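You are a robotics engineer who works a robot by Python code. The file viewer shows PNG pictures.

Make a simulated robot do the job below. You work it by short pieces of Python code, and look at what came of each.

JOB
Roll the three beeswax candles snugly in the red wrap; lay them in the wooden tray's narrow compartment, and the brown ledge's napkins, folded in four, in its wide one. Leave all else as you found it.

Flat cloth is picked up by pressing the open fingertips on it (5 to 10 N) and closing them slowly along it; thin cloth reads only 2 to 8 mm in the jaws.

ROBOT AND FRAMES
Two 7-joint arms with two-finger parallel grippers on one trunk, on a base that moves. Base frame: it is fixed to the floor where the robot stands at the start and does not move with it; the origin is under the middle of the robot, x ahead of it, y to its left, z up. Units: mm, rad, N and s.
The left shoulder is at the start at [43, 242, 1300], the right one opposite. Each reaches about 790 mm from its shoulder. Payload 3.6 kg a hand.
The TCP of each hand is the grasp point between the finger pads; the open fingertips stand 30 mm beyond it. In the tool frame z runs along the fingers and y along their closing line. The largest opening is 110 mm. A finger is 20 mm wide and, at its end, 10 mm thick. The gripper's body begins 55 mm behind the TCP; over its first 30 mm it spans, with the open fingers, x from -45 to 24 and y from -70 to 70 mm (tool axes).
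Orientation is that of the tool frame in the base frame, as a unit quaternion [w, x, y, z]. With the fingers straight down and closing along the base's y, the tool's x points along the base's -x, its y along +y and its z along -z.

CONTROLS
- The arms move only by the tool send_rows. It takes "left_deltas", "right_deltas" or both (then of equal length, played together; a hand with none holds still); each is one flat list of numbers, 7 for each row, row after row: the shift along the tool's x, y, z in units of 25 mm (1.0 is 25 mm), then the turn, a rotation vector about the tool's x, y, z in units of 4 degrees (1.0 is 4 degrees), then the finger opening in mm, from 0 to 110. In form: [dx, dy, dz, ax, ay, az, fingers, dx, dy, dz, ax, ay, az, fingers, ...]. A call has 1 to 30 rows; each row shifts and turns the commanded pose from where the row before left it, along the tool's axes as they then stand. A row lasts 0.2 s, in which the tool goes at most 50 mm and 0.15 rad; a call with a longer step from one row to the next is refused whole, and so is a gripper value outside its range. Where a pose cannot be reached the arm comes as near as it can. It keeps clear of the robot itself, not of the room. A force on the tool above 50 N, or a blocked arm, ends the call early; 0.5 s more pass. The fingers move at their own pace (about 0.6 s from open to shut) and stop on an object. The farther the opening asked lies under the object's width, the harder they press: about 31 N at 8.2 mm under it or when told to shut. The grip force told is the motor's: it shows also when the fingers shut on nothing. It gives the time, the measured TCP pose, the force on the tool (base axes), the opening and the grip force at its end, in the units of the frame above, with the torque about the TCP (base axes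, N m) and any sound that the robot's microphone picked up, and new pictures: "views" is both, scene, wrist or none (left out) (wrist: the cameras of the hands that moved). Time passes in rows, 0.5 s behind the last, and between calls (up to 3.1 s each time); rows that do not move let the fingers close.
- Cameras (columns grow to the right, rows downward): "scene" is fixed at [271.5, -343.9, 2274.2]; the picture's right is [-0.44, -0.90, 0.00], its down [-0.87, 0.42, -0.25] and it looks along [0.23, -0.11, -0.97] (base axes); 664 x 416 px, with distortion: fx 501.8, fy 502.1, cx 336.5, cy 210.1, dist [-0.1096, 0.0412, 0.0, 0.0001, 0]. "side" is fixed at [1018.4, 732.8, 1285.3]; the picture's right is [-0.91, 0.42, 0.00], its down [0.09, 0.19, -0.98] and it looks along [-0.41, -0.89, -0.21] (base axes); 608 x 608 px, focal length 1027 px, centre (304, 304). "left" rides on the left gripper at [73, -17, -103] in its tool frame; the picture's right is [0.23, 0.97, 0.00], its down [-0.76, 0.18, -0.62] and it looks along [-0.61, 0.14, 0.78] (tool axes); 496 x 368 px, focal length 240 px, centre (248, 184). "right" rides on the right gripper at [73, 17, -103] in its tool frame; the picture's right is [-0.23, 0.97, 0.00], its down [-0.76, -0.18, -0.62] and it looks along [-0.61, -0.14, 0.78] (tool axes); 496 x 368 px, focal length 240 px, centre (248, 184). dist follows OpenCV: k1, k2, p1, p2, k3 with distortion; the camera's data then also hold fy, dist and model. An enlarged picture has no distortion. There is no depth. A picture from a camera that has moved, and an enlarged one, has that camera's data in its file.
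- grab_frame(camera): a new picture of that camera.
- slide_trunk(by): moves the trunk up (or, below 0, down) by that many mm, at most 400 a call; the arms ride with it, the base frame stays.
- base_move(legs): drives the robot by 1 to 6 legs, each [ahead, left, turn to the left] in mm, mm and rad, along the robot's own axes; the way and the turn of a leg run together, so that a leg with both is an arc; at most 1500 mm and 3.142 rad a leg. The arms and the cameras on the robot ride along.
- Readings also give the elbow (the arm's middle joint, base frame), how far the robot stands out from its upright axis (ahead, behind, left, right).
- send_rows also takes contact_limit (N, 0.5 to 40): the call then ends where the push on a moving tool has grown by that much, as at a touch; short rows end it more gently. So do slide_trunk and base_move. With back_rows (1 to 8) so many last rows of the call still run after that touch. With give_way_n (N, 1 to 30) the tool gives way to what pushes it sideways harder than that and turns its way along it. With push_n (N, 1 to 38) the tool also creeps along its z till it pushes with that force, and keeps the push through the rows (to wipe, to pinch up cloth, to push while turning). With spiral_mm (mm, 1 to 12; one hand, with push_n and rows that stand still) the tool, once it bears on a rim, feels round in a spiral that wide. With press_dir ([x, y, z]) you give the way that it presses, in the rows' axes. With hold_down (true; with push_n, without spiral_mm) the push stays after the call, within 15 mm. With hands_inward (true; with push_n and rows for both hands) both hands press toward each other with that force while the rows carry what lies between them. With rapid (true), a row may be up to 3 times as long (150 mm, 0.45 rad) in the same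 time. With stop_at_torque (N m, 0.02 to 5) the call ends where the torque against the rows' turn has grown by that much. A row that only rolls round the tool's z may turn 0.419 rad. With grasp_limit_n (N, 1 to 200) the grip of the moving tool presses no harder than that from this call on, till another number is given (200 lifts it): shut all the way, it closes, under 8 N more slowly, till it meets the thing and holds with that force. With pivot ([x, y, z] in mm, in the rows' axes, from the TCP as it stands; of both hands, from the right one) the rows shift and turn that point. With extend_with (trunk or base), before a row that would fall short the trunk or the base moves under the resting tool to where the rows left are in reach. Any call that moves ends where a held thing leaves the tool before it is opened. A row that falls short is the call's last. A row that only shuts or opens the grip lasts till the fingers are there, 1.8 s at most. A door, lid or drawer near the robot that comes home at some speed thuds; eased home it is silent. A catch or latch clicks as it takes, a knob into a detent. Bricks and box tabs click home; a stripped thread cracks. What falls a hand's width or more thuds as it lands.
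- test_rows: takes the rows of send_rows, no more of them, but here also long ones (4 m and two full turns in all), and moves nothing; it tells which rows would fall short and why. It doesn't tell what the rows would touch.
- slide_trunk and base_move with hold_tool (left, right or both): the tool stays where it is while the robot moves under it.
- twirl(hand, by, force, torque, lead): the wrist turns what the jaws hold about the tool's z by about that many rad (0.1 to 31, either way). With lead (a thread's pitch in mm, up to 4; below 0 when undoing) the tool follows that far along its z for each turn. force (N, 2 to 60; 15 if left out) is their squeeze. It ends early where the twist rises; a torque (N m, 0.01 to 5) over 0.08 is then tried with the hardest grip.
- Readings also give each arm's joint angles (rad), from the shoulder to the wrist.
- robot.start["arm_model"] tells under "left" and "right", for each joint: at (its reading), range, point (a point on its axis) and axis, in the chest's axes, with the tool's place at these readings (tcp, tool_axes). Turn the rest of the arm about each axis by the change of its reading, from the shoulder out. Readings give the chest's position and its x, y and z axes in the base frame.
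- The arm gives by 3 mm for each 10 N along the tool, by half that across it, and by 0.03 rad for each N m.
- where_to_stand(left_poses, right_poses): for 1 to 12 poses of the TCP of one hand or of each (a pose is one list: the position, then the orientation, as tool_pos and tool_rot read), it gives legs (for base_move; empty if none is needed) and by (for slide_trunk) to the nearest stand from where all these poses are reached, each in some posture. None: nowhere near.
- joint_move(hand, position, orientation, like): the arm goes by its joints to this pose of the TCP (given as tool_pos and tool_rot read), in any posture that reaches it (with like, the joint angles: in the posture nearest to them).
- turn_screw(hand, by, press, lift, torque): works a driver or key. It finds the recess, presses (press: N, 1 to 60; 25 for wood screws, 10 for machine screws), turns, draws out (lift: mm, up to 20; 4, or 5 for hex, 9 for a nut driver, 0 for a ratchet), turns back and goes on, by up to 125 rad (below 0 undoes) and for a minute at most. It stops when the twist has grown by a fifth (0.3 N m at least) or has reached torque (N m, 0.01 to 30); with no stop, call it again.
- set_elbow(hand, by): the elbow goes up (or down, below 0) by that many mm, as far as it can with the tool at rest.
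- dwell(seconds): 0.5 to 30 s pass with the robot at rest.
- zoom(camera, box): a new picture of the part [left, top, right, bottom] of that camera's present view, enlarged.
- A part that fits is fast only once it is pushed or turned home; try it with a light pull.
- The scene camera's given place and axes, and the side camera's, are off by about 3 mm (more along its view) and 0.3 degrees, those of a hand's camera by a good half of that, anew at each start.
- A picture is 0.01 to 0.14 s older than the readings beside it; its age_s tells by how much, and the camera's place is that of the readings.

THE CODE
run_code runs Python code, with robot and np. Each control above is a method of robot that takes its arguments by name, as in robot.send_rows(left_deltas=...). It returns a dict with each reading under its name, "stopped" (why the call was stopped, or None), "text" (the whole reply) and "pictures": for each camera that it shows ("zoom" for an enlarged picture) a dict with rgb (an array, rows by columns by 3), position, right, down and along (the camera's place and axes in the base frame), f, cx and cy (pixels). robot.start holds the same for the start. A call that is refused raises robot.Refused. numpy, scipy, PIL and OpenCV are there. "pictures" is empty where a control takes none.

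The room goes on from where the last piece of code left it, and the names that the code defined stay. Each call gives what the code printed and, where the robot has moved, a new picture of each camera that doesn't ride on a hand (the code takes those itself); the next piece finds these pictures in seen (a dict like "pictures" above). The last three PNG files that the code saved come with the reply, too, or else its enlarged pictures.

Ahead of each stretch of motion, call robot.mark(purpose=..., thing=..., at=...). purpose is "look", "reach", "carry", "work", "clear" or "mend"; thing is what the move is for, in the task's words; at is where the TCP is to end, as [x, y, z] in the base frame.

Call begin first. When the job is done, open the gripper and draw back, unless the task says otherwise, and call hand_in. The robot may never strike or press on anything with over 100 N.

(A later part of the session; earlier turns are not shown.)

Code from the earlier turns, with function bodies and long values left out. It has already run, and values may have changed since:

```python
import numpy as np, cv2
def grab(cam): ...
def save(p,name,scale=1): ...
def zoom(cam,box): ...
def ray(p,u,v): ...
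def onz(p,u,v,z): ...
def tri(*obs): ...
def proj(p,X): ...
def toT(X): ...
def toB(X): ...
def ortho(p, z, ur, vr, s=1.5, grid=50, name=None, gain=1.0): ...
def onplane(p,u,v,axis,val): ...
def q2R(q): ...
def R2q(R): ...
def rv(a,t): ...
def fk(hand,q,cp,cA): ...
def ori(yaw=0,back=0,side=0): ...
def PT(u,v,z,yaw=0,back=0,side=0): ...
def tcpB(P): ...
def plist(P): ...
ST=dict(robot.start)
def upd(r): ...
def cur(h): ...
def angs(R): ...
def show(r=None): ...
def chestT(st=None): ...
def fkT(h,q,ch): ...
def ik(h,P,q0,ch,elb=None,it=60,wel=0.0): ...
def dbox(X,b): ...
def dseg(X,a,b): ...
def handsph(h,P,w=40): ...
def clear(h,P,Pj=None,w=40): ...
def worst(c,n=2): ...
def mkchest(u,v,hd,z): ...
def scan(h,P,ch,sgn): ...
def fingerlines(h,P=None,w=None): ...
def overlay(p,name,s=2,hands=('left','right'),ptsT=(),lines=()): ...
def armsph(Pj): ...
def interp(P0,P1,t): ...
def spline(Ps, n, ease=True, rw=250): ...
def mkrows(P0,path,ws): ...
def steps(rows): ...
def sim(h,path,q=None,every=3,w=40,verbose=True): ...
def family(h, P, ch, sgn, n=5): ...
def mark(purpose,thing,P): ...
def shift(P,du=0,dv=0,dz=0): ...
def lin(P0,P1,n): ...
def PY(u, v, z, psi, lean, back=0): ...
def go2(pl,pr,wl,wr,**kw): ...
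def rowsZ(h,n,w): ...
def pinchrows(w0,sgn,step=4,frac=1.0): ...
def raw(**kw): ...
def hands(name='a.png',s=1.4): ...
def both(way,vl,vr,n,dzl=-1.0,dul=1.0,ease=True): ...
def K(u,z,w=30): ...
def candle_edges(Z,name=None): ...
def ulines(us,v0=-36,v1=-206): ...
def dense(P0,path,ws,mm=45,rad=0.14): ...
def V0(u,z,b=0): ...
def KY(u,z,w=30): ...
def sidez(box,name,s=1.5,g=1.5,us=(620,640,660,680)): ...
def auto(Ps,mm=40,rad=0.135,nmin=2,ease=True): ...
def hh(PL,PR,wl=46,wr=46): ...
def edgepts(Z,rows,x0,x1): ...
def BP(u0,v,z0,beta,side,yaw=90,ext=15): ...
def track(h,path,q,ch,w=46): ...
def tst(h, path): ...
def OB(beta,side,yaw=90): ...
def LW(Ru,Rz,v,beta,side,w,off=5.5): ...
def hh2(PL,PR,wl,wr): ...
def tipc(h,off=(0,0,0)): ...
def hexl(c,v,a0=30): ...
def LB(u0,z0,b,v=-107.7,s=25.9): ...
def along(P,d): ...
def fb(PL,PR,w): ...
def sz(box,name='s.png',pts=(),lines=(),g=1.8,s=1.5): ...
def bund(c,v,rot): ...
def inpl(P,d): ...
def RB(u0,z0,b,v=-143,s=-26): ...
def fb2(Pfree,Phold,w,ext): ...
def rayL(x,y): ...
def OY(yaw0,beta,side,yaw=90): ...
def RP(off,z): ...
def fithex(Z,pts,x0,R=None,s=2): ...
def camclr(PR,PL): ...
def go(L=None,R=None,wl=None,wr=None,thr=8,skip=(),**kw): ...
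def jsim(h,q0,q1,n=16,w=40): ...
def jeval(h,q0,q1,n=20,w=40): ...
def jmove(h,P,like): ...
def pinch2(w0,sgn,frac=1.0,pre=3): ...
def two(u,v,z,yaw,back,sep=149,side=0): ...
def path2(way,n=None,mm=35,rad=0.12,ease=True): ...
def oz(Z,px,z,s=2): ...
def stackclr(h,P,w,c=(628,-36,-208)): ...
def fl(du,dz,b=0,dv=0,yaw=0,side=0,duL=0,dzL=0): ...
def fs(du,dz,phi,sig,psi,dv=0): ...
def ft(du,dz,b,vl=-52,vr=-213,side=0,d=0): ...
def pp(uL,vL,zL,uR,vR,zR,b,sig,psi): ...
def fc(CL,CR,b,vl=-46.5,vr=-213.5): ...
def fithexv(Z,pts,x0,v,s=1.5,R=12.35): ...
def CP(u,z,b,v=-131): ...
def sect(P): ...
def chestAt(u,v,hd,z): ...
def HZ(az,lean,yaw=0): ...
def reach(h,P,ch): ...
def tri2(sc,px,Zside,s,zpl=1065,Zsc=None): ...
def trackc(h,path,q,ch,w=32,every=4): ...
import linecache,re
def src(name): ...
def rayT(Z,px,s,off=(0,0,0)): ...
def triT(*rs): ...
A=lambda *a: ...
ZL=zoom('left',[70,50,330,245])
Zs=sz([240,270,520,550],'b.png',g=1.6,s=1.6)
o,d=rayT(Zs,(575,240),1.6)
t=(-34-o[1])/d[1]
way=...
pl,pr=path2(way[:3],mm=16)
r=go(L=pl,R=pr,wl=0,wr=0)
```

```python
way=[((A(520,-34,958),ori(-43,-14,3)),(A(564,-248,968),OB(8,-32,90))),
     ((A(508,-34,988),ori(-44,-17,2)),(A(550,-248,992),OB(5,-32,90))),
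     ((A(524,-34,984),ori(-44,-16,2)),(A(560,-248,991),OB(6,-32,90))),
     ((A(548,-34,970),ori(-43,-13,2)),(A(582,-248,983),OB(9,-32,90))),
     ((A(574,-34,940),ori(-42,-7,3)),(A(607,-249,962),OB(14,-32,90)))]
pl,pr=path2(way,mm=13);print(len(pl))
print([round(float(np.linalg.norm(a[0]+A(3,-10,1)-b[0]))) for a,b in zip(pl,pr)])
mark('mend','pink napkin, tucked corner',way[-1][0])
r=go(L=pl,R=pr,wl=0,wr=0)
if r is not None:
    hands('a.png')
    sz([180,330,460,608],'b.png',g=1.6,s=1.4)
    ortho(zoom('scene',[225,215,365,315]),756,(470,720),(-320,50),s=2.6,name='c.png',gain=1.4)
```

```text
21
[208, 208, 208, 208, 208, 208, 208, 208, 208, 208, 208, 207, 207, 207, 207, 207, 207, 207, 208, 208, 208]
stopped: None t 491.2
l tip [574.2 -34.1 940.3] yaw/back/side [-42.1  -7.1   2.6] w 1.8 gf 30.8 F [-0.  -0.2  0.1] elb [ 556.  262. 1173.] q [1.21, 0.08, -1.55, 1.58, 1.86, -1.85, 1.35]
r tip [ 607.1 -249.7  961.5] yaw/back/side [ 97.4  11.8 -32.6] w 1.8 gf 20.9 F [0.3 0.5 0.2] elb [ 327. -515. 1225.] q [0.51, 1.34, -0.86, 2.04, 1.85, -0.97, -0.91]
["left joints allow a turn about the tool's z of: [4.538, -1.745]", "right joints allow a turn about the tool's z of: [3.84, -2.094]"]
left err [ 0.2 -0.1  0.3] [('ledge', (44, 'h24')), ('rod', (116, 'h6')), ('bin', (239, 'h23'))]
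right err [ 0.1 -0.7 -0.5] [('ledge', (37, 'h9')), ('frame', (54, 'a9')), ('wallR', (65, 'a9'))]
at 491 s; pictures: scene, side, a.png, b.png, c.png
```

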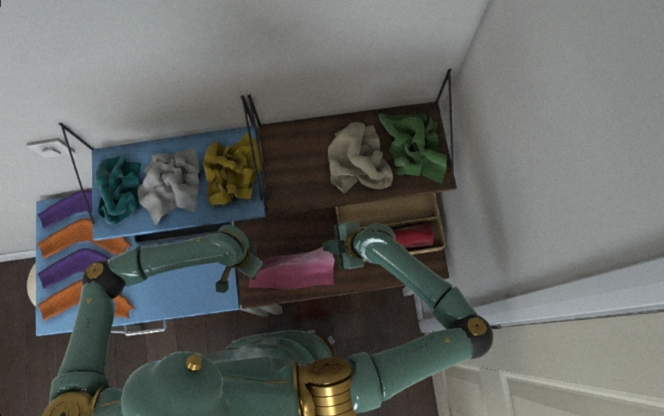

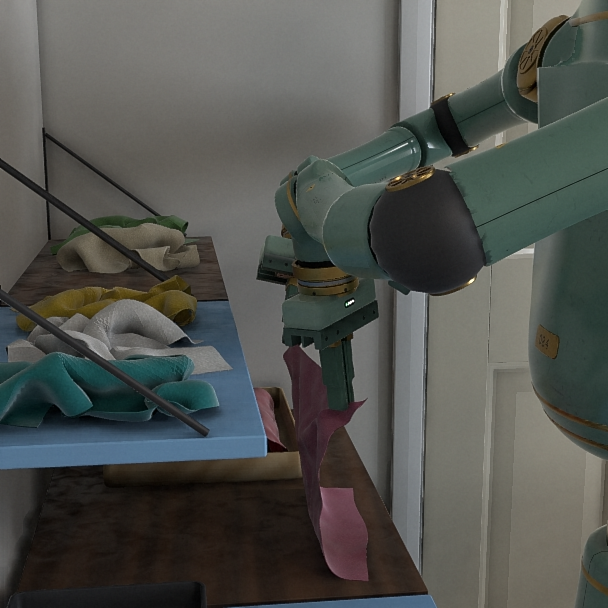

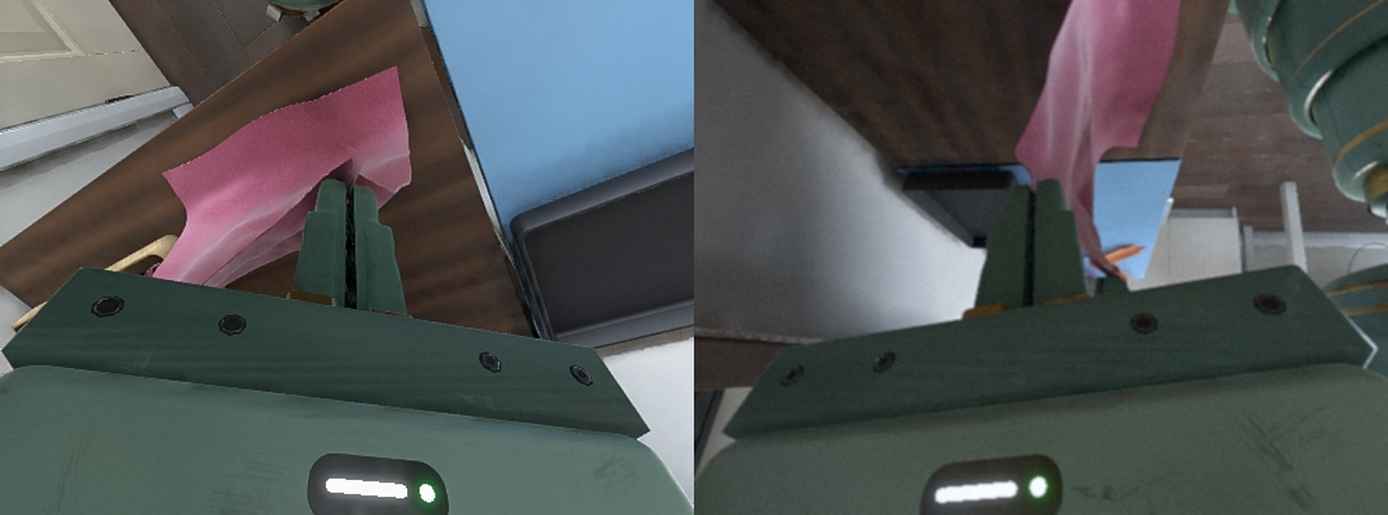

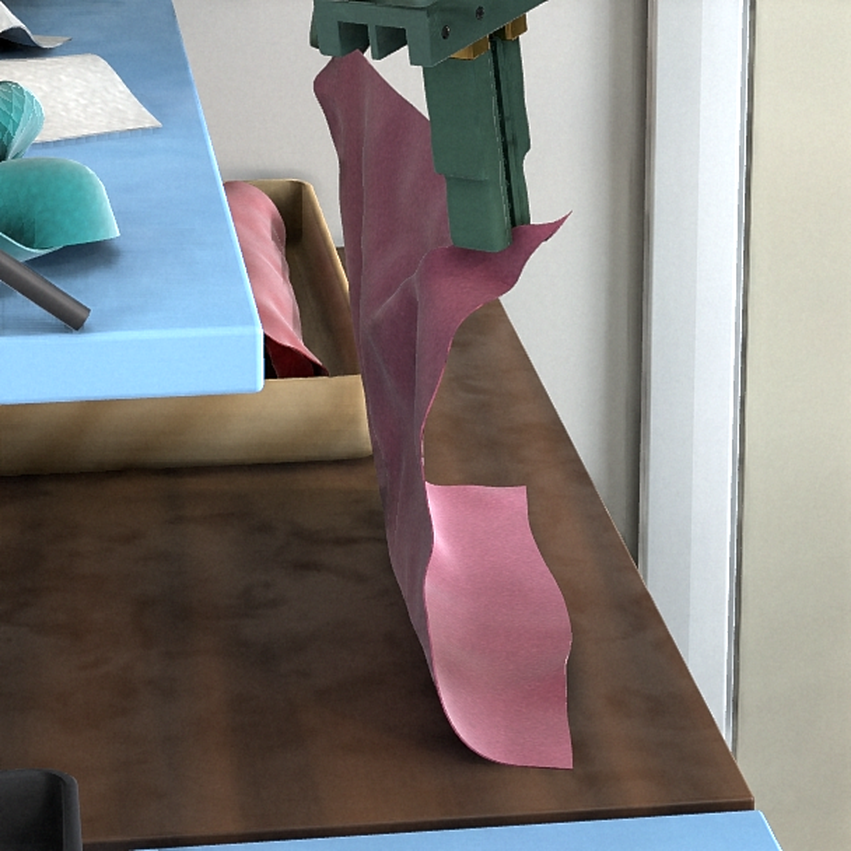

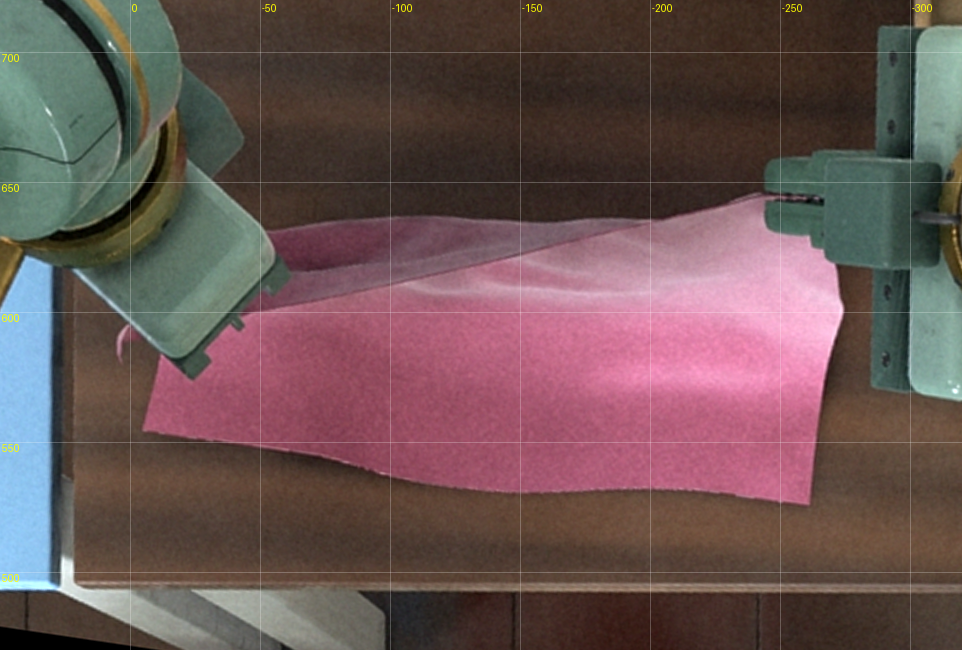

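```python
way=[((A(612,-36,892),ori(-41,4,3)),(A(648,-251,918),OB(22,-32,90))),
     ((A(652,-38,845),ori(-40,14,4)),(A(690,-253,875),OB(28,-32,90)))]
pl,pr=path2(way,mm=14);print(len(pl))
qL=sim('left',pl,every=40,w=3);qR=sim('right',pr,every=40,w=3)
print([round(float(np.linalg.norm(a[0]+A(3,-10,1)-b[0]))) for a,b in zip(pl,pr)])
mark('work','fold the pink napkin in half',way[-1][0])
r=go(L=pl,R=pr,wl=0,wr=0,thr=14)
if r is not None:
    hands('a.png')
    sz([150,350,430,608],'b.png',g=1.6,s=1.4)
    ortho(zoom('scene',[225,205,365,315]),756,(470,740),(-320,50),s=2.6,name='c.png',gain=1.4)
```

```text
11
0 [578. -34. 935.] e0 elb [ 554.  261. 1170.] [1.2, 0.07, -1.55, 1.57, 1.83, -1.84, 1.34] [('ledge', (42, 'h24')), ('rod', (114, 'h6'))]
10 [652. -38. 845.] e0 elb [ 528.  250. 1124.] [1.04, 0.04, -1.63, 1.37, 1.21, -1.54, 1.22] [('ledge', (40, 'h0')), ('rod', (104, 'h0'))]
left min [('ledge', (32, 'h24', 4)), ('rod', (104, 'h0', 10)), ('bin', (149, 'h25', 10)), ('table', (160, 'h27', 10))]
0 [ 612. -250.  957.] e0 elb [ 329. -513. 1220.] [0.5, 1.32, -0.86, 2.02, 1.83, -0.95, -0.93] [('ledge', (34, 'h9')), ('frame', (55, 'a9'))]
10 [ 690. -253.  875.] e0 elb [ 354. -475. 1144.] [0.45, 1.04, -0.84, 1.65, 1.7, -0.74, -1.34] [('ledge', (20, 'h8')), ('frame', (93, 'a9'))]
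right min [('ledge', (11, 'h8', 7)), ('frame', (55, 'a9', 0)), ('wallR', (67, 'a9', 0)), ('tray', (106, 'h25', 10))]
[209, 209, 209, 209, 209, 209, 209, 210, 210, 210, 210]
NOT SENT, clearance right {'ledge': (11, 'h8', 7)}
at 491 s; pictures: none, as the robot has not moved
```

```python
way=[((A(608,-36,888),ori(-41,4,3)),(A(643,-251,914),OB(24,-32,76))),
     ((A(650,-38,840),ori(-40,14,4)),(A(688,-253,869),OB(32,-32,64)))]
pl,pr=path2(way,mm=14);print(len(pl))
qL=sim('left',pl,every=40,w=3);qR=sim('right',pr,every=40,w=3)
mark('work','fold the pink napkin in half',way[-1][0])
r=go(L=pl,R=pr,wl=0,wr=0,thr=18)
if r is not None:
    hands('a.png')
    sz([150,350,430,608],'b.png',g=1.6,s=1.4)
    ortho(zoom('scene',[225,205,365,315]),756,(470,740),(-320,50),s=2.6,name='c.png',gain=1.4)
```

```text
11
0 [578. -34. 934.] e0 elb [ 554.  261. 1169.] [1.2, 0.07, -1.56, 1.58, 1.82, -1.84, 1.34] [('ledge', (43, 'h24')), ('rod', (114, 'h6'))]
10 [650. -38. 840.] e0 elb [ 526.  249. 1122.] [1.03, 0.03, -1.63, 1.37, 1.2, -1.53, 1.22] [('ledge', (41, 'h0')), ('rod', (105, 'h0'))]
left min [('ledge', (37, 'h24', 4)), ('rod', (105, 'h0', 10)), ('bin', (146, 'h25', 10)), ('table', (155, 'h27', 10))]
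0 [ 611. -250.  956.] e0 elb [ 328. -514. 1221.] [0.5, 1.33, -0.86, 2.03, 1.83, -0.94, -0.91] [('ledge', (35, 'h9')), ('frame', (55, 'a9'))]
10 [ 688. -253.  869.] e0 elb [ 347. -477. 1144.] [0.41, 1.05, -0.86, 1.67, 1.67, -0.61, -0.96] [('ledge', (38, 'h8')), ('frame', (91, 'a9'))]
right min [('ledge', (22, 'h8', 6)), ('frame', (55, 'a9', 0)), ('wallR', (66, 'a9', 0)), ('tray', (97, 'h3', 10))]
stopped: None t 494.0
l tip [650.5 -38.2 840.1] yaw/back/side [-40.   14.1   4.5] w 1.8 gf 31.2 F [ 0.  -0.7  0.1] elb [ 526.  251. 1122.] q [1.03, 0.04, -1.63, 1.37, 1.19, -1.51, 1.22]
r tip [ 688.8 -253.1  869.8] yaw/back/side [ 82.4  26.7 -36.6] w 1.8 gf 21.0 F [-0.1  0.8  0. ] elb [ 350. -478. 1149.] q [0.44, 1.07, -0.91, 1.66, 1.68, -0.59, -0.97]
["left joints allow a turn about the tool's z of: [4.363, -2.094]", "right joints allow a turn about the tool's z of: [4.014, -1.92]"]
left err [ 0.5 -0.2  0.1] [('ledge', (41, 'h0')), ('rod', (106, 'h0')), ('bin', (145, 'h25'))]
right err [ 0.8 -0.1  0.8] [('ledge', (37, 'h8')), ('frame', (90, 'a9')), ('tray', (97, 'h3'))]
at 494 s; pictures: scene, side, a.png, b.png, c.png
```

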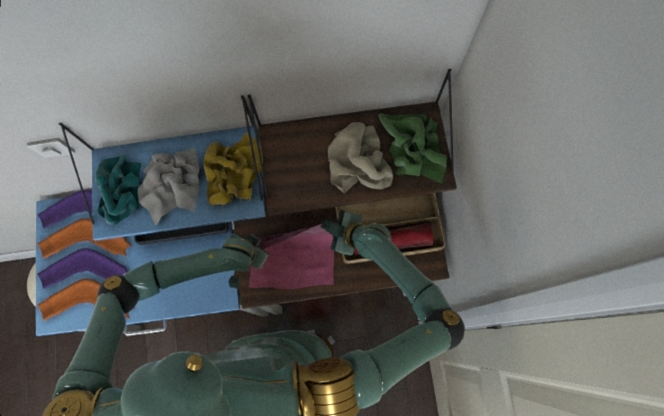

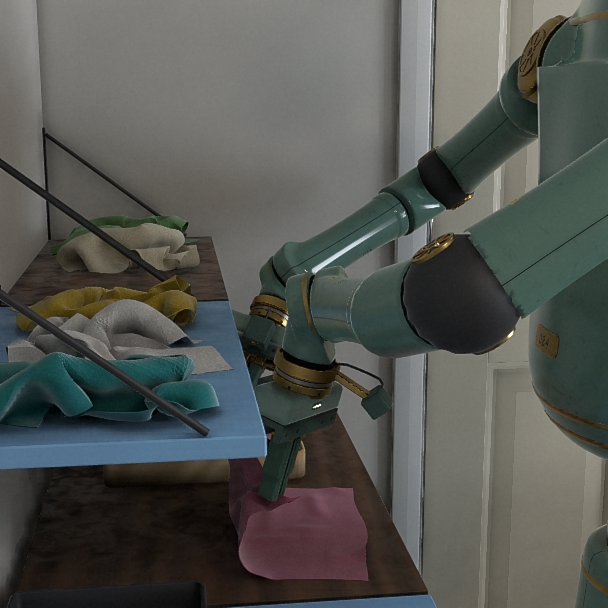

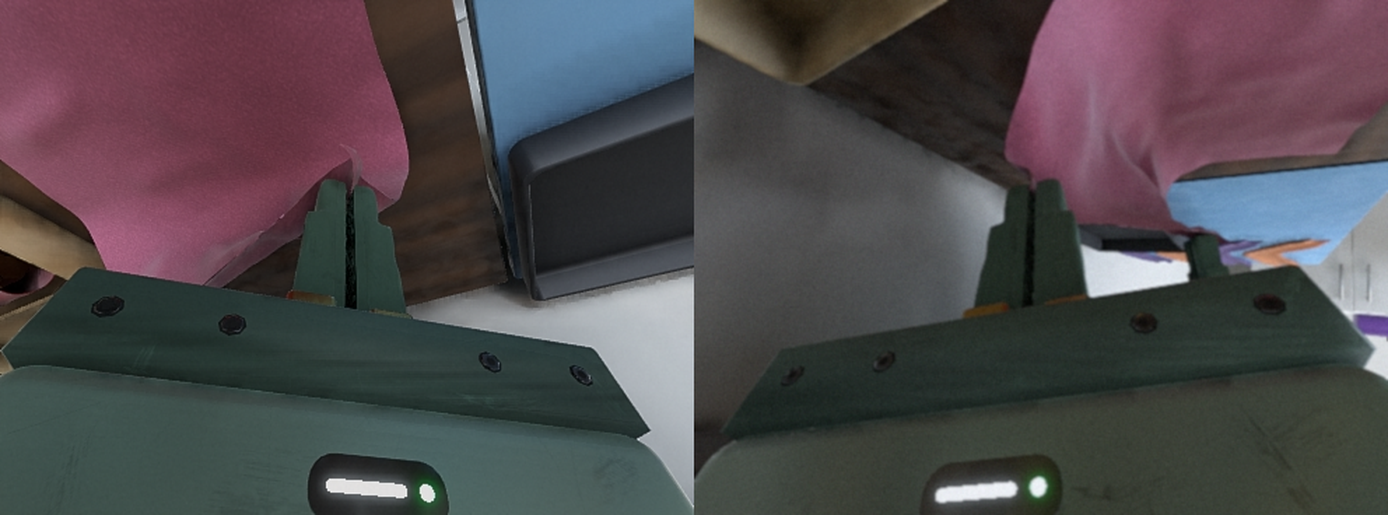

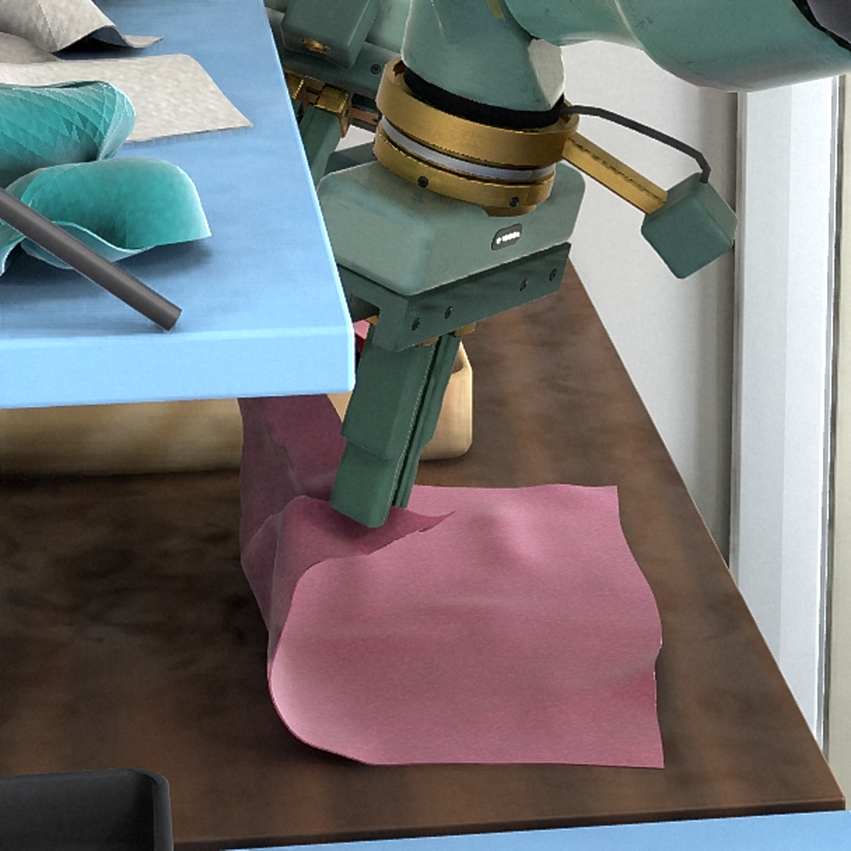

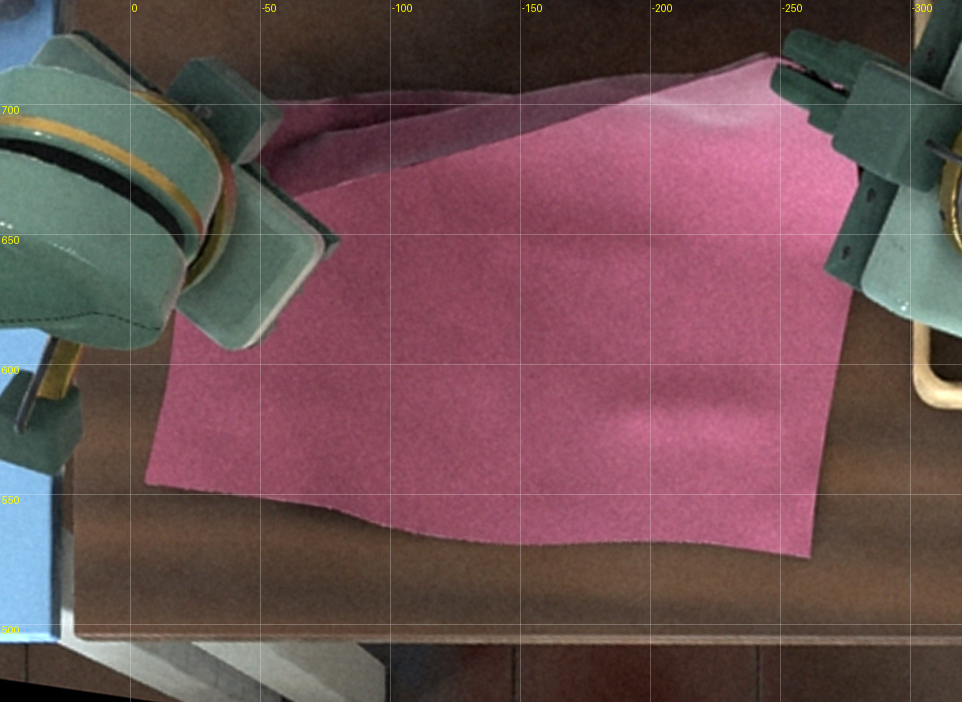

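```python
way=[((A(636,-36,840),ori(-42,14,5)),(A(655,-252,868),OB(28,-32,68))),
     ((A(612,-32,818),ori(-45,13,7)),(A(603,-248,842),OB(24,-31,76))),
     ((A(587,-28,788),ori(-48,12,9)),(A(560,-243,804),OB(22,-30,81))),
     ((A(573,-26,767),ori(-50,11,10)),(A(535,-241,777),OB(22,-30,83)))]
pl,pr=path2(way,mm=13);print(len(pl))
print([round(float(np.linalg.norm(a[0]+A(3,-10,1)-b[0]))) for a,b in zip(pl,pr)])
mark('work','fold the pink napkin in half',way[-1][0])
r=go(L=pl,R=pr,wl=0,wr=0,thr=15)
if r is not None:
    hands('a.png')
    sz([170,400,430,608],'b.png',g=1.6,s=1.5)
    ortho(zoom('scene',[225,205,365,315]),756,(470,740),(-320,50),s=2.6,name='c.png',gain=1.4)
```

```text
19
[210, 209, 209, 209, 208, 208, 208, 208, 208, 208, 208, 208, 208, 208, 208, 208, 209, 209, 209]
stopped: None t 498.2
l tip [571.4 -25.6 766.8] yaw/back/side [-49.5  11.2   9.9] w 1.8 gf 30.7 F [-0.1 -0.1  0.2] elb [ 491.  281. 1081.] q [0.87, 0.13, -1.74, 1.46, 0.97, -1.31, 1.1]
r tip [ 534.4 -240.7  776.4] yaw/back/side [ 94.4  19.1 -31.6] w 1.8 gf 20.8 F [0.3 0.2 0.1] elb [ 296. -488. 1147.] q [0.14, 1.13, -1.02, 1.8, 1.23, -0.36, -1.01]
["left joints allow a turn about the tool's z of: [4.538, -2.443]", "right joints allow a turn about the tool's z of: [4.189, -4.712]"]
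left err [-1.6  0.4 -0.2] [('table', (82, 'h27')), ('ledge', (117, 'h0')), ('bin', (132, 'h23'))]
right err [-0.6  0.3 -0.6] [('tray', (59, 'h9')), ('table', (70, 'h3')), ('frame', (87, 'a9'))]
at 498 s; pictures: scene, side, a.png, b.png, c.png
```

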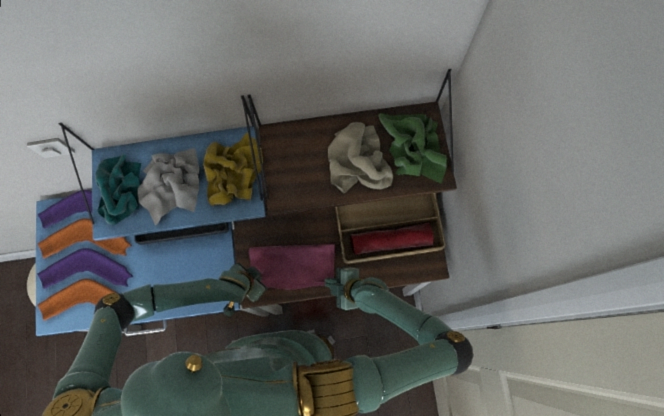

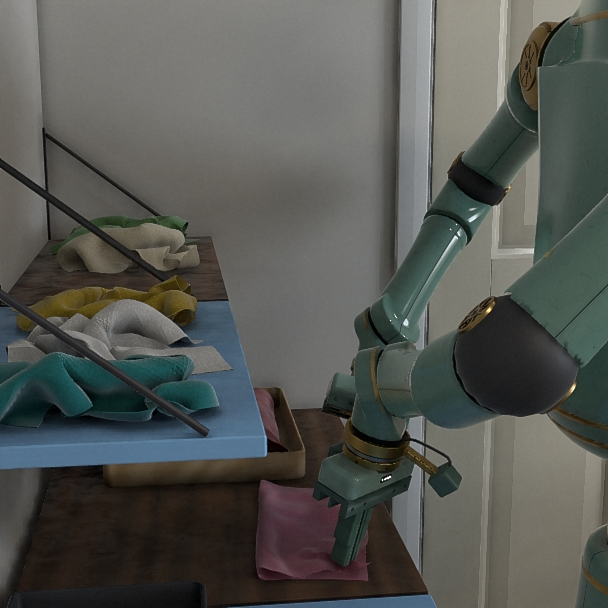

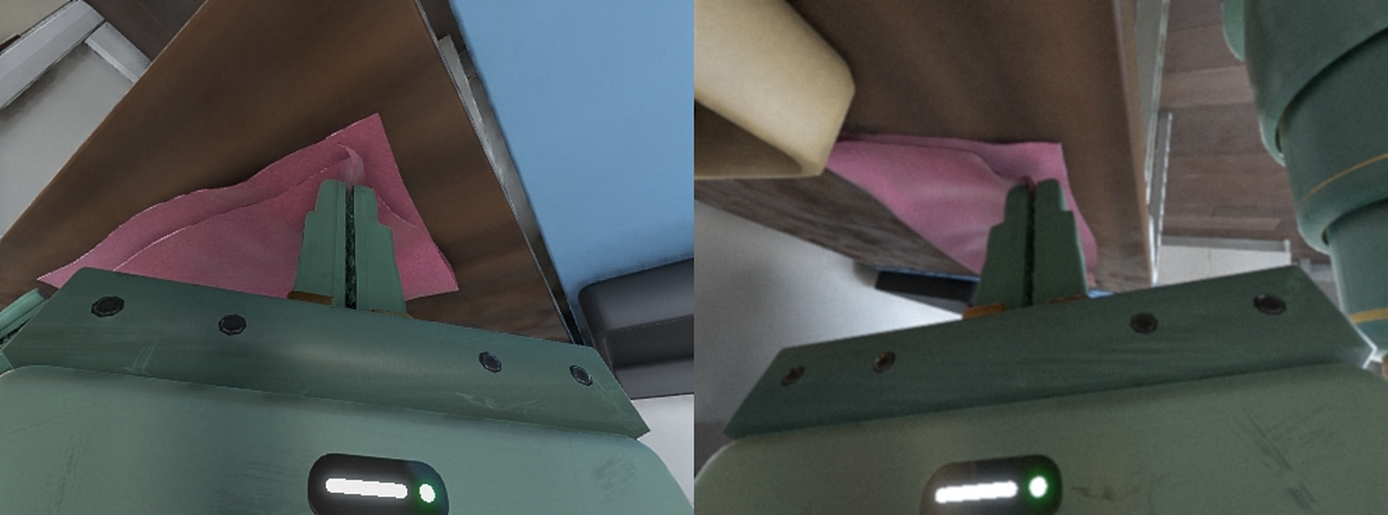

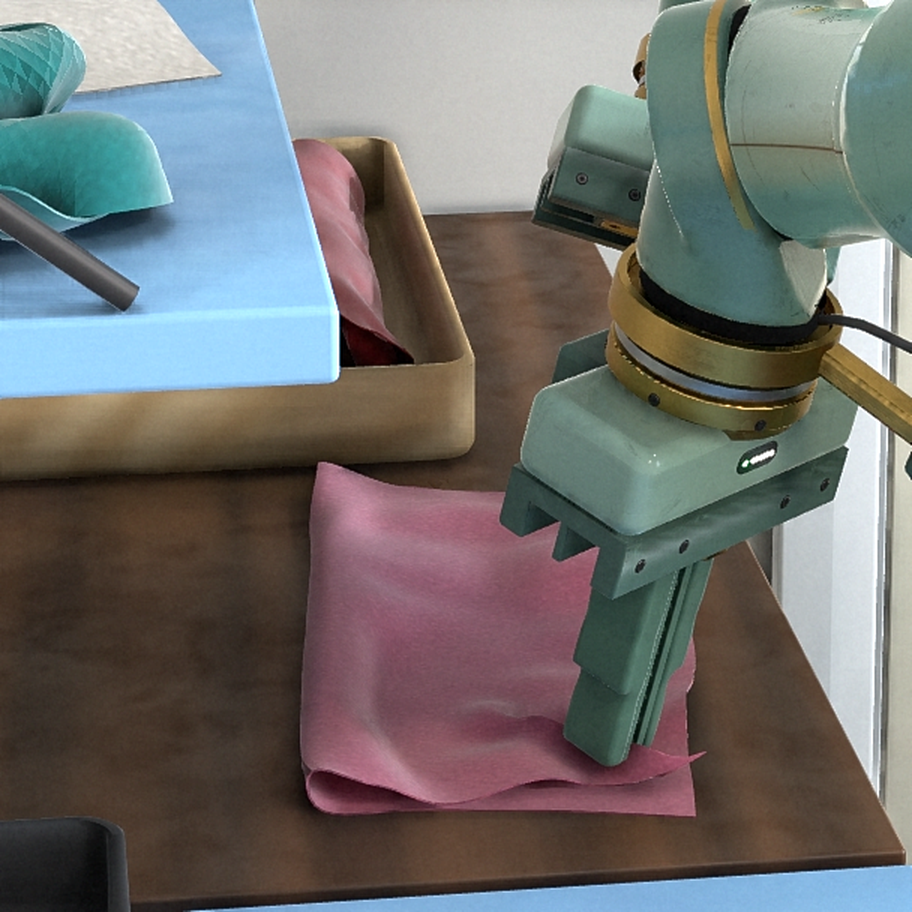

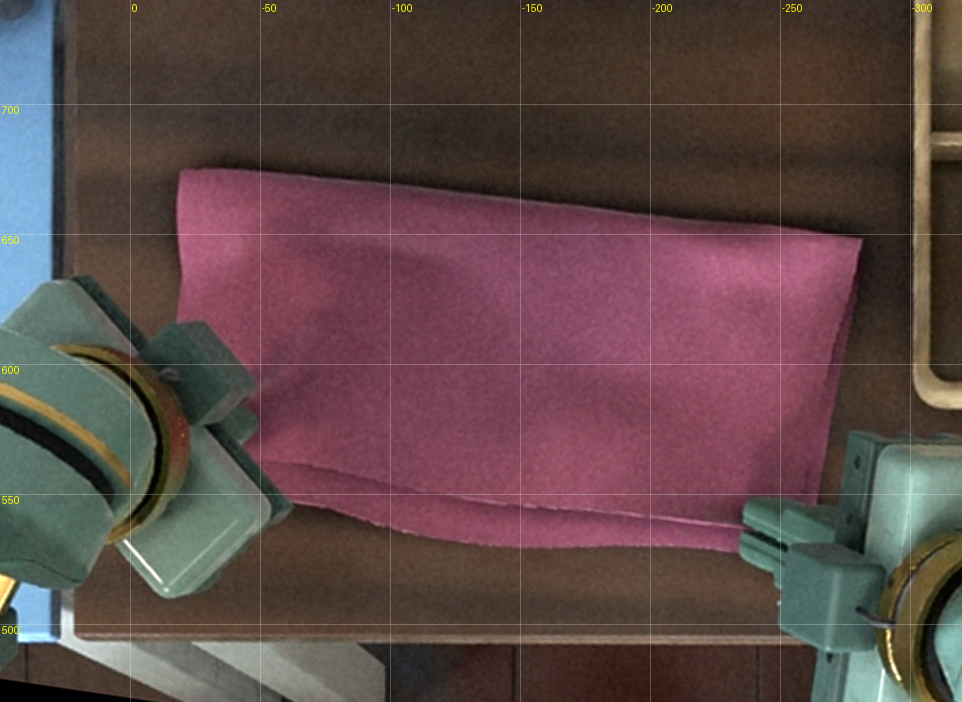

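```python
print(ST.keys())
print([l for l in r['text'].split('\n') if l.startswith(('stands','robot x','trunk'))])
import itertools
res=[]
for s in(20,32,44):
  for z in(1300,1200,1120):
    for hd in(-10,-15,-20,-25,-30):
        best=None
        for v in(23,0,-20,-40,-60,-80):
            ch=chestAt(225,v,hd,z);ok=True;qs=[]
            for P in((A(728,-340,790),OB(27,s,-90)),(A(790,-340,860),OB(66,s,-90))):
                q,e,Pj=reach('left',P,ch)
                if e>1 or q[3]<0.3: ok=False;break
                qs.append((q.round(2).tolist(),worst(clear('left',P,Pj,3),1)))
            if ok: best=(v,qs);break
        print(s,z,hd,best)
```

```text
dict_keys(['stopped', 'text', 'time', 'left_tool_pos', 'left_tool_rot', 'left_force', 'left_torque', 'left_grip_width', 'left_finger_force', 'left_joint angles', 'left_elbow', 'right_tool_pos', 'right_tool_rot', 'right_force', 'right_torque', 'right_grip_width', 'right_finger_force', 'right_joint angles', 'right_elbow', 'trunk travel left (down, up)', 'robot x, y, heading', 'stands out', 'chest position', 'chest axes', 'pictures', 'arm_model', 'the right hand was carried 14.0 mm aside', "left joints allow a turn about the tool's z of", "right joints allow a turn about the tool's z of", 'stopped in row 4 (right hand)', 'left_mean force', 'right_mean force', 'stopped in row 7 (right hand)', 'stopped in row 9 (right hand)', 'stopped in row 5 (right hand)', 'stopped in row 3 (left hand)', 'stopped in row 8 (left hand)', 'stopped in row 6 (right hand)'])
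['trunk travel left (down, up): [-415.0, 348.0]', 'robot x, y, heading: [221.8, -46.2, -0.306]', 'stands out: [390.0, 300.0, 320.0, 590.0]']
20 1300 -10 None
20 1300 -15 None
20 1300 -20 (-80, [([1.03, -0.18, -1.78, 0.65, 0.87, -0.78, 0.27], [('ledge', (27, 'h0'))]), ([1.04, -0.25, -2.07, 0.62, 0.19, -1.07, 0.97], [('tray', (36, 'h9'))])])
20 1300 -25 (-40, [([1.02, -0.27, -1.74, 0.44, 0.91, -0.73, 0.18], [('ledge', (27, 'h0'))]), ([0.99, -0.36, -2.08, 0.32, 0.21, -0.94, 0.93], [('tray', (36, 'h9'))])])
20 1300 -30 (-20, [([1.03, -0.2, -1.71, 0.5, 0.88, -0.77, 0.28], [('ledge', (27, 'h0'))]), ([1.01, -0.3, -2.04, 0.38, 0.25, -1.02, 0.95], [('tray', (36, 'h9'))])])
20 1200 -10 (-60, [([1.23, -0.3, -1.68, 0.86, 0.99, -1.08, 0.27], [('ledge', (27, 'h0'))]), ([1.3, -0.35, -2.0, 0.9, 0.41, -1.24, 0.8], [('tray', (36, 'h9'))])])
20 1200 -15 (-20, [([1.22, -0.35, -1.65, 0.71, 0.99, -1.05, 0.25], [('ledge', (27, 'h0'))]), ([1.16, -0.36, -1.72, 0.74, 0.2, -1.2, 0.63], [('tray', (36, 'h9'))])])
20 1200 -20 (0, [([1.23, -0.29, -1.62, 0.74, 0.98, -1.08, 0.31], [('ledge', (27, 'h0'))]), ([1.29, -0.34, -1.95, 0.76, 0.44, -1.25, 0.8], [('tray', (36, 'h9'))])])
20 1200 -25 (23, [([1.24, -0.25, -1.6, 0.74, 0.97, -1.1, 0.36], [('ledge', (27, 'h0'))]), ([1.29, -0.3, -1.92, 0.75, 0.46, -1.29, 0.82], [('tray', (36, 'h9'))])])
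20 1200 -30 (23, [([1.24, -0.09, -1.58, 0.94, 0.95, -1.2, 0.49], [('ledge', (19, 'a12'))]), ([1.31, -0.15, -1.88, 0.94, 0.49, -1.43, 0.89], [('ledge', (31, 'a10'))])])
20 1120 -10 (-20, [([1.37, -0.37, -1.54, 0.94, 1.07, -1.32, 0.34], [('ledge', (27, 'h0'))]), ([1.21, -0.38, -1.47, 1.0, 0.2, -1.39, 0.41], [('tray', (36, 'h9'))])])
20 1120 -15 (0, [([1.38, -0.32, -1.52, 0.96, 1.07, -1.35, 0.39], [('ledge', (27, 'h0'))]), ([1.49, -0.35, -1.85, 1.01, 0.6, -1.44, 0.74], [('ledge', (36, 'a9'))])])
20 1120 -20 (23, [([1.38, -0.27, -1.5, 0.96, 1.06, -1.37, 0.44], [('ledge', (27, 'h0'))]), ([1.49, -0.3, -1.82, 1.0, 0.61, -1.48, 0.76], [('ledge', (27, 'a9'))])])
20 1120 -25 (23, [([1.37, -0.12, -1.48, 1.13, 1.06, -1.46, 0.54], [('ledge', (9, 'a9'))]), ([1.49, -0.16, -1.79, 1.16, 0.63, -1.61, 0.83], [('ledge', (-1, 'a9'))])])
20 1120 -30 (23, [([1.36, 0.02, -1.46, 1.27, 1.07, -1.53, 0.64], [('ledge', (-5, 'a9'))]), ([1.48, -0.03, -1.76, 1.29, 0.66, -1.72, 0.89], [('ledge', (-24, 'a9'))])])
32 1300 -10 None
32 1300 -15 (-80, [([1.06, -0.22, -2.0, 0.59, 0.91, -0.37, 0.17], [('tray', (29, 'h9'))]), ([1.04, -0.26, -2.14, 0.59, -0.15, -0.79, 1.1], [('tray', (37, 'h9'))])])
32 1300 -20 (-40, [([1.01, -0.31, -1.95, 0.36, 1.07, -0.35, -0.03], [('tray', (29, 'h9'))]), ([0.98, -0.35, -2.16, 0.33, -0.13, -0.69, 1.11], [('tray', (37, 'h9'))])])
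32 1300 -25 (-20, [([1.03, -0.22, -1.89, 0.45, 0.89, -0.41, 0.18], [('tray', (29, 'h9'))]), ([1.01, -0.28, -2.11, 0.41, -0.07, -0.78, 1.09], [('tray', (37, 'h9'))])])
32 1300 -30 (0, [([1.03, -0.15, -1.83, 0.52, 0.78, -0.46, 0.31], [('tray', (29, 'h9'))]), ([1.03, -0.21, -2.07, 0.47, -0.01, -0.85, 1.09], [('tray', (37, 'h9'))])])
32 1200 -10 (-20, [([1.24, -0.34, -1.78, 0.74, 0.99, -0.7, 0.14], [('tray', (29, 'h9'))]), ([1.29, -0.38, -2.03, 0.78, 0.18, -0.91, 0.8], [('tray', (37, 'h9'))])])
32 1200 -15 (0, [([1.24, -0.29, -1.74, 0.77, 0.94, -0.74, 0.22], [('tray', (29, 'h9'))]), ([1.31, -0.33, -2.03, 0.8, 0.23, -0.96, 0.84], [('tray', (37, 'h9'))])])
32 1200 -20 (23, [([1.24, -0.24, -1.71, 0.78, 0.9, -0.77, 0.28], [('tray', (29, 'h9'))]), ([1.31, -0.29, -2.0, 0.8, 0.25, -1.01, 0.85], [('tray', (37, 'h9'))])])
32 1200 -25 (23, [([1.24, -0.08, -1.68, 0.96, 0.83, -0.86, 0.43], [('ledge', (17, 'a12'))]), ([1.33, -0.14, -1.96, 0.97, 0.27, -1.14, 0.89], [('ledge', (25, 'a10'))])])
32 1200 -30 (23, [([1.23, 0.06, -1.65, 1.12, 0.78, -0.94, 0.54], [('ledge', (-3, 'a9'))]), ([1.33, 0.0, -1.93, 1.12, 0.29, -1.25, 0.93], [('ledge', (2, 'a10'))])])
32 1120 -10 (0, [([1.39, -0.3, -1.62, 1.01, 1.0, -1.01, 0.28], [('tray', (29, 'h9'))]), ([1.53, -0.34, -1.93, 1.05, 0.42, -1.12, 0.72], [('ledge', (34, 'a10'))])])
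32 1120 -15 (23, [([1.39, -0.25, -1.59, 1.01, 0.98, -1.04, 0.34], [('tray', (29, 'h9'))]), ([1.52, -0.29, -1.9, 1.05, 0.44, -1.17, 0.74], [('ledge', (23, 'a9'))])])
32 1120 -20 (23, [([1.38, -0.11, -1.57, 1.17, 0.95, -1.12, 0.45], [('ledge', (9, 'a9'))]), ([1.52, -0.15, -1.87, 1.2, 0.45, -1.28, 0.78], [('ledge', (-4, 'a9'))])])
32 1120 -25 (23, [([1.37, 0.03, -1.54, 1.3, 0.92, -1.19, 0.54], [('ledge', (-5, 'a9'))]), ([1.52, -0.02, -1.84, 1.33, 0.46, -1.38, 0.83], [('ledge', (-28, 'a9'))])])
32 1120 -30 (23, [([1.35, 0.16, -1.52, 1.43, 0.9, -1.26, 0.62], [('ledge', (-10, 'a9'))]), ([1.51, 0.11, -1.82, 1.45, 0.47, -1.48, 0.87], [('ledge', (-48, 'a9'))])])
44 1300 -10 None
44 1300 -15 (-80, [([1.03, -0.16, -2.04, 0.57, 0.32, -0.04, 0.58], [('tray', (30, 'h7'))]), ([1.03, -0.16, -2.09, 0.6, -0.66, -0.62, 1.41], [('tray', (36, 'h7'))])])
44 1300 -20 (-40, [([1.02, -0.23, -2.11, 0.41, 0.4, -0.0, 0.61], [('tray', (30, 'h7'))]), ([1.01, -0.22, -2.11, 0.45, -0.62, -0.6, 1.44], [('tray', (36, 'h7'))])])
44 1300 -25 (-20, [([1.01, -0.14, -1.94, 0.51, 0.31, -0.11, 0.63], [('tray', (30, 'h7'))]), ([1.02, -0.15, -2.08, 0.53, -0.5, -0.67, 1.37], [('tray', (36, 'h7'))])])
44 1300 -30 (0, [([1.0, -0.06, -1.84, 0.58, 0.24, -0.18, 0.68], [('ledge', (28, 'a14'))]), ([1.04, -0.08, -2.05, 0.59, -0.41, -0.73, 1.33], [('ledge', (35, 'a14'))])])
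44 1200 -10 (0, [([1.31, -0.38, -2.12, 0.66, 1.07, -0.25, 0.15], [('tray', (30, 'h7'))]), ([1.3, -0.37, -2.1, 0.69, -0.16, -0.62, 1.01], [('tray', (36, 'h7'))])])
44 1200 -15 (23, [([1.29, -0.32, -2.01, 0.68, 0.94, -0.32, 0.24], [('tray', (30, 'h7'))]), ([1.3, -0.32, -2.08, 0.71, -0.1, -0.67, 0.99], [('tray', (36, 'h7'))])])
44 1200 -20 (23, [([1.27, -0.14, -1.86, 0.88, 0.69, -0.45, 0.44], [('ledge', (20, 'a12'))]), ([1.33, -0.17, -2.03, 0.9, -0.05, -0.81, 0.99], [('ledge', (22, 'a12'))])])
44 1200 -25 (23, [([1.25, 0.02, -1.78, 1.05, 0.58, -0.56, 0.56], [('ledge', (4, 'a11'))]), ([1.34, -0.02, -1.99, 1.06, -0.01, -0.92, 1.0], [('ledge', (3, 'a11'))])])
44 1200 -30 (23, [([1.22, 0.16, -1.72, 1.19, 0.51, -0.64, 0.65], [('ledge', (-16, 'a9'))]), ([1.34, 0.11, -1.96, 1.2, 0.01, -1.02, 1.01], [('ledge', (-18, 'a10'))])])
44 1120 -10 (23, [([1.43, -0.28, -1.77, 0.97, 0.95, -0.62, 0.26], [('tray', (30, 'h7'))]), ([1.54, -0.32, -1.99, 1.0, 0.18, -0.8, 0.79], [('ledge', (26, 'a11'))])])
44 1120 -15 (23, [([1.42, -0.13, -1.72, 1.13, 0.84, -0.71, 0.39], [('ledge', (11, 'a9'))]), ([1.55, -0.18, -1.95, 1.15, 0.2, -0.92, 0.81], [('ledge', (1, 'a9'))])])
44 1120 -20 (23, [([1.4, 0.0, -1.67, 1.27, 0.77, -0.79, 0.49], [('ledge', (-5, 'a9'))]), ([1.55, -0.04, -1.92, 1.29, 0.21, -1.02, 0.83], [('ledge', (-24, 'a9'))])])
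44 1120 -25 (23, [([1.38, 0.14, -1.64, 1.39, 0.72, -0.87, 0.57], [('ledge', (-12, 'a9'))]), ([1.54, 0.09, -1.9, 1.41, 0.22, -1.12, 0.86], [('ledge', (-47, 'a9'))])])
44 1120 -30 (23, [([1.35, 0.27, -1.6, 1.51, 0.69, -0.94, 0.64], [('ledge', (-12, 'a7'))]), ([1.53, 0.23, -1.87, 1.52, 0.23, -1.2, 0.88], [('ledge', (-54, 'a9'))])])
at 498 s; pictures: none, as the robot has not moved
```

```python
print(robot.start['stands out'],robot.start['robot x, y, heading'])
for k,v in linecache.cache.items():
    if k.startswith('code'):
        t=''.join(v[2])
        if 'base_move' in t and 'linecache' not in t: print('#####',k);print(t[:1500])
Z=zoom('scene',[150,250,420,416]);Z['rgb']=np.clip(Z['rgb']*1.8,0,255).astype(np.uint8)
ortho(Z,0,(100,700),(-500,450),s=1.2,name='a.png')
save(np.clip(robot.start['pictures']['scene']['rgb']*1.5,0,255).astype(np.uint8),'b.png',1.7)
ortho(robot.start['pictures']['scene'],100,(-450,700),(-650,650),s=.8,grid=100,name='c.png',gain=1.8)
```

```text
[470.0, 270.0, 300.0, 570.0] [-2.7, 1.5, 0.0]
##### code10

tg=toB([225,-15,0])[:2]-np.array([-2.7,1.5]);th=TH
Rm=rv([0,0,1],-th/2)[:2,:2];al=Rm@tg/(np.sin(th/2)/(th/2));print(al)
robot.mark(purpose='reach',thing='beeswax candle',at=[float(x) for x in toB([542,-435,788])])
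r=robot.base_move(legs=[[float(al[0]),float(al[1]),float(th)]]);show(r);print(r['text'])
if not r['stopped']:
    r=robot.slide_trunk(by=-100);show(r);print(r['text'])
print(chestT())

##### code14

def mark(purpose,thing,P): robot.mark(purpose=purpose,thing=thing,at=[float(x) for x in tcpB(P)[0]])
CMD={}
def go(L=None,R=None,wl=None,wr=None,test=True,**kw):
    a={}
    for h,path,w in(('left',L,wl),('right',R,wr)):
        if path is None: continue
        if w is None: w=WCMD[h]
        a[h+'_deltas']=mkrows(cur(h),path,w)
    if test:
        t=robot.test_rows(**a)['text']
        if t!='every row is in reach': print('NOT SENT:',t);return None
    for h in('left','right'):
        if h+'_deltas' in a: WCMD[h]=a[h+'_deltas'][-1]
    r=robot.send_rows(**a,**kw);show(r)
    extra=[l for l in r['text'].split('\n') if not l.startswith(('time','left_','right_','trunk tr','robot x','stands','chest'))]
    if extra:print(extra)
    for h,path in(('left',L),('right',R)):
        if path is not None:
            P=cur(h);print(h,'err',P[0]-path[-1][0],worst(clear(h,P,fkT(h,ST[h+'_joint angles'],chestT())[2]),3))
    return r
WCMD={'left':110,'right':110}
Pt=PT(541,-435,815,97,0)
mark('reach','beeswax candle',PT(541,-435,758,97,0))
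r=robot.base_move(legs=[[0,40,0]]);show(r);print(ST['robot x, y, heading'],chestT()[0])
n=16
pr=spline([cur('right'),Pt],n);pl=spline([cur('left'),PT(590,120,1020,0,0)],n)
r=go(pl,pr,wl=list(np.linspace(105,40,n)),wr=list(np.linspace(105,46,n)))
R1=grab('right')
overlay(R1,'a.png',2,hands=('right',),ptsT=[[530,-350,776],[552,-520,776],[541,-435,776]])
at 498 s; pictures: a.png, b.png, c.png
```

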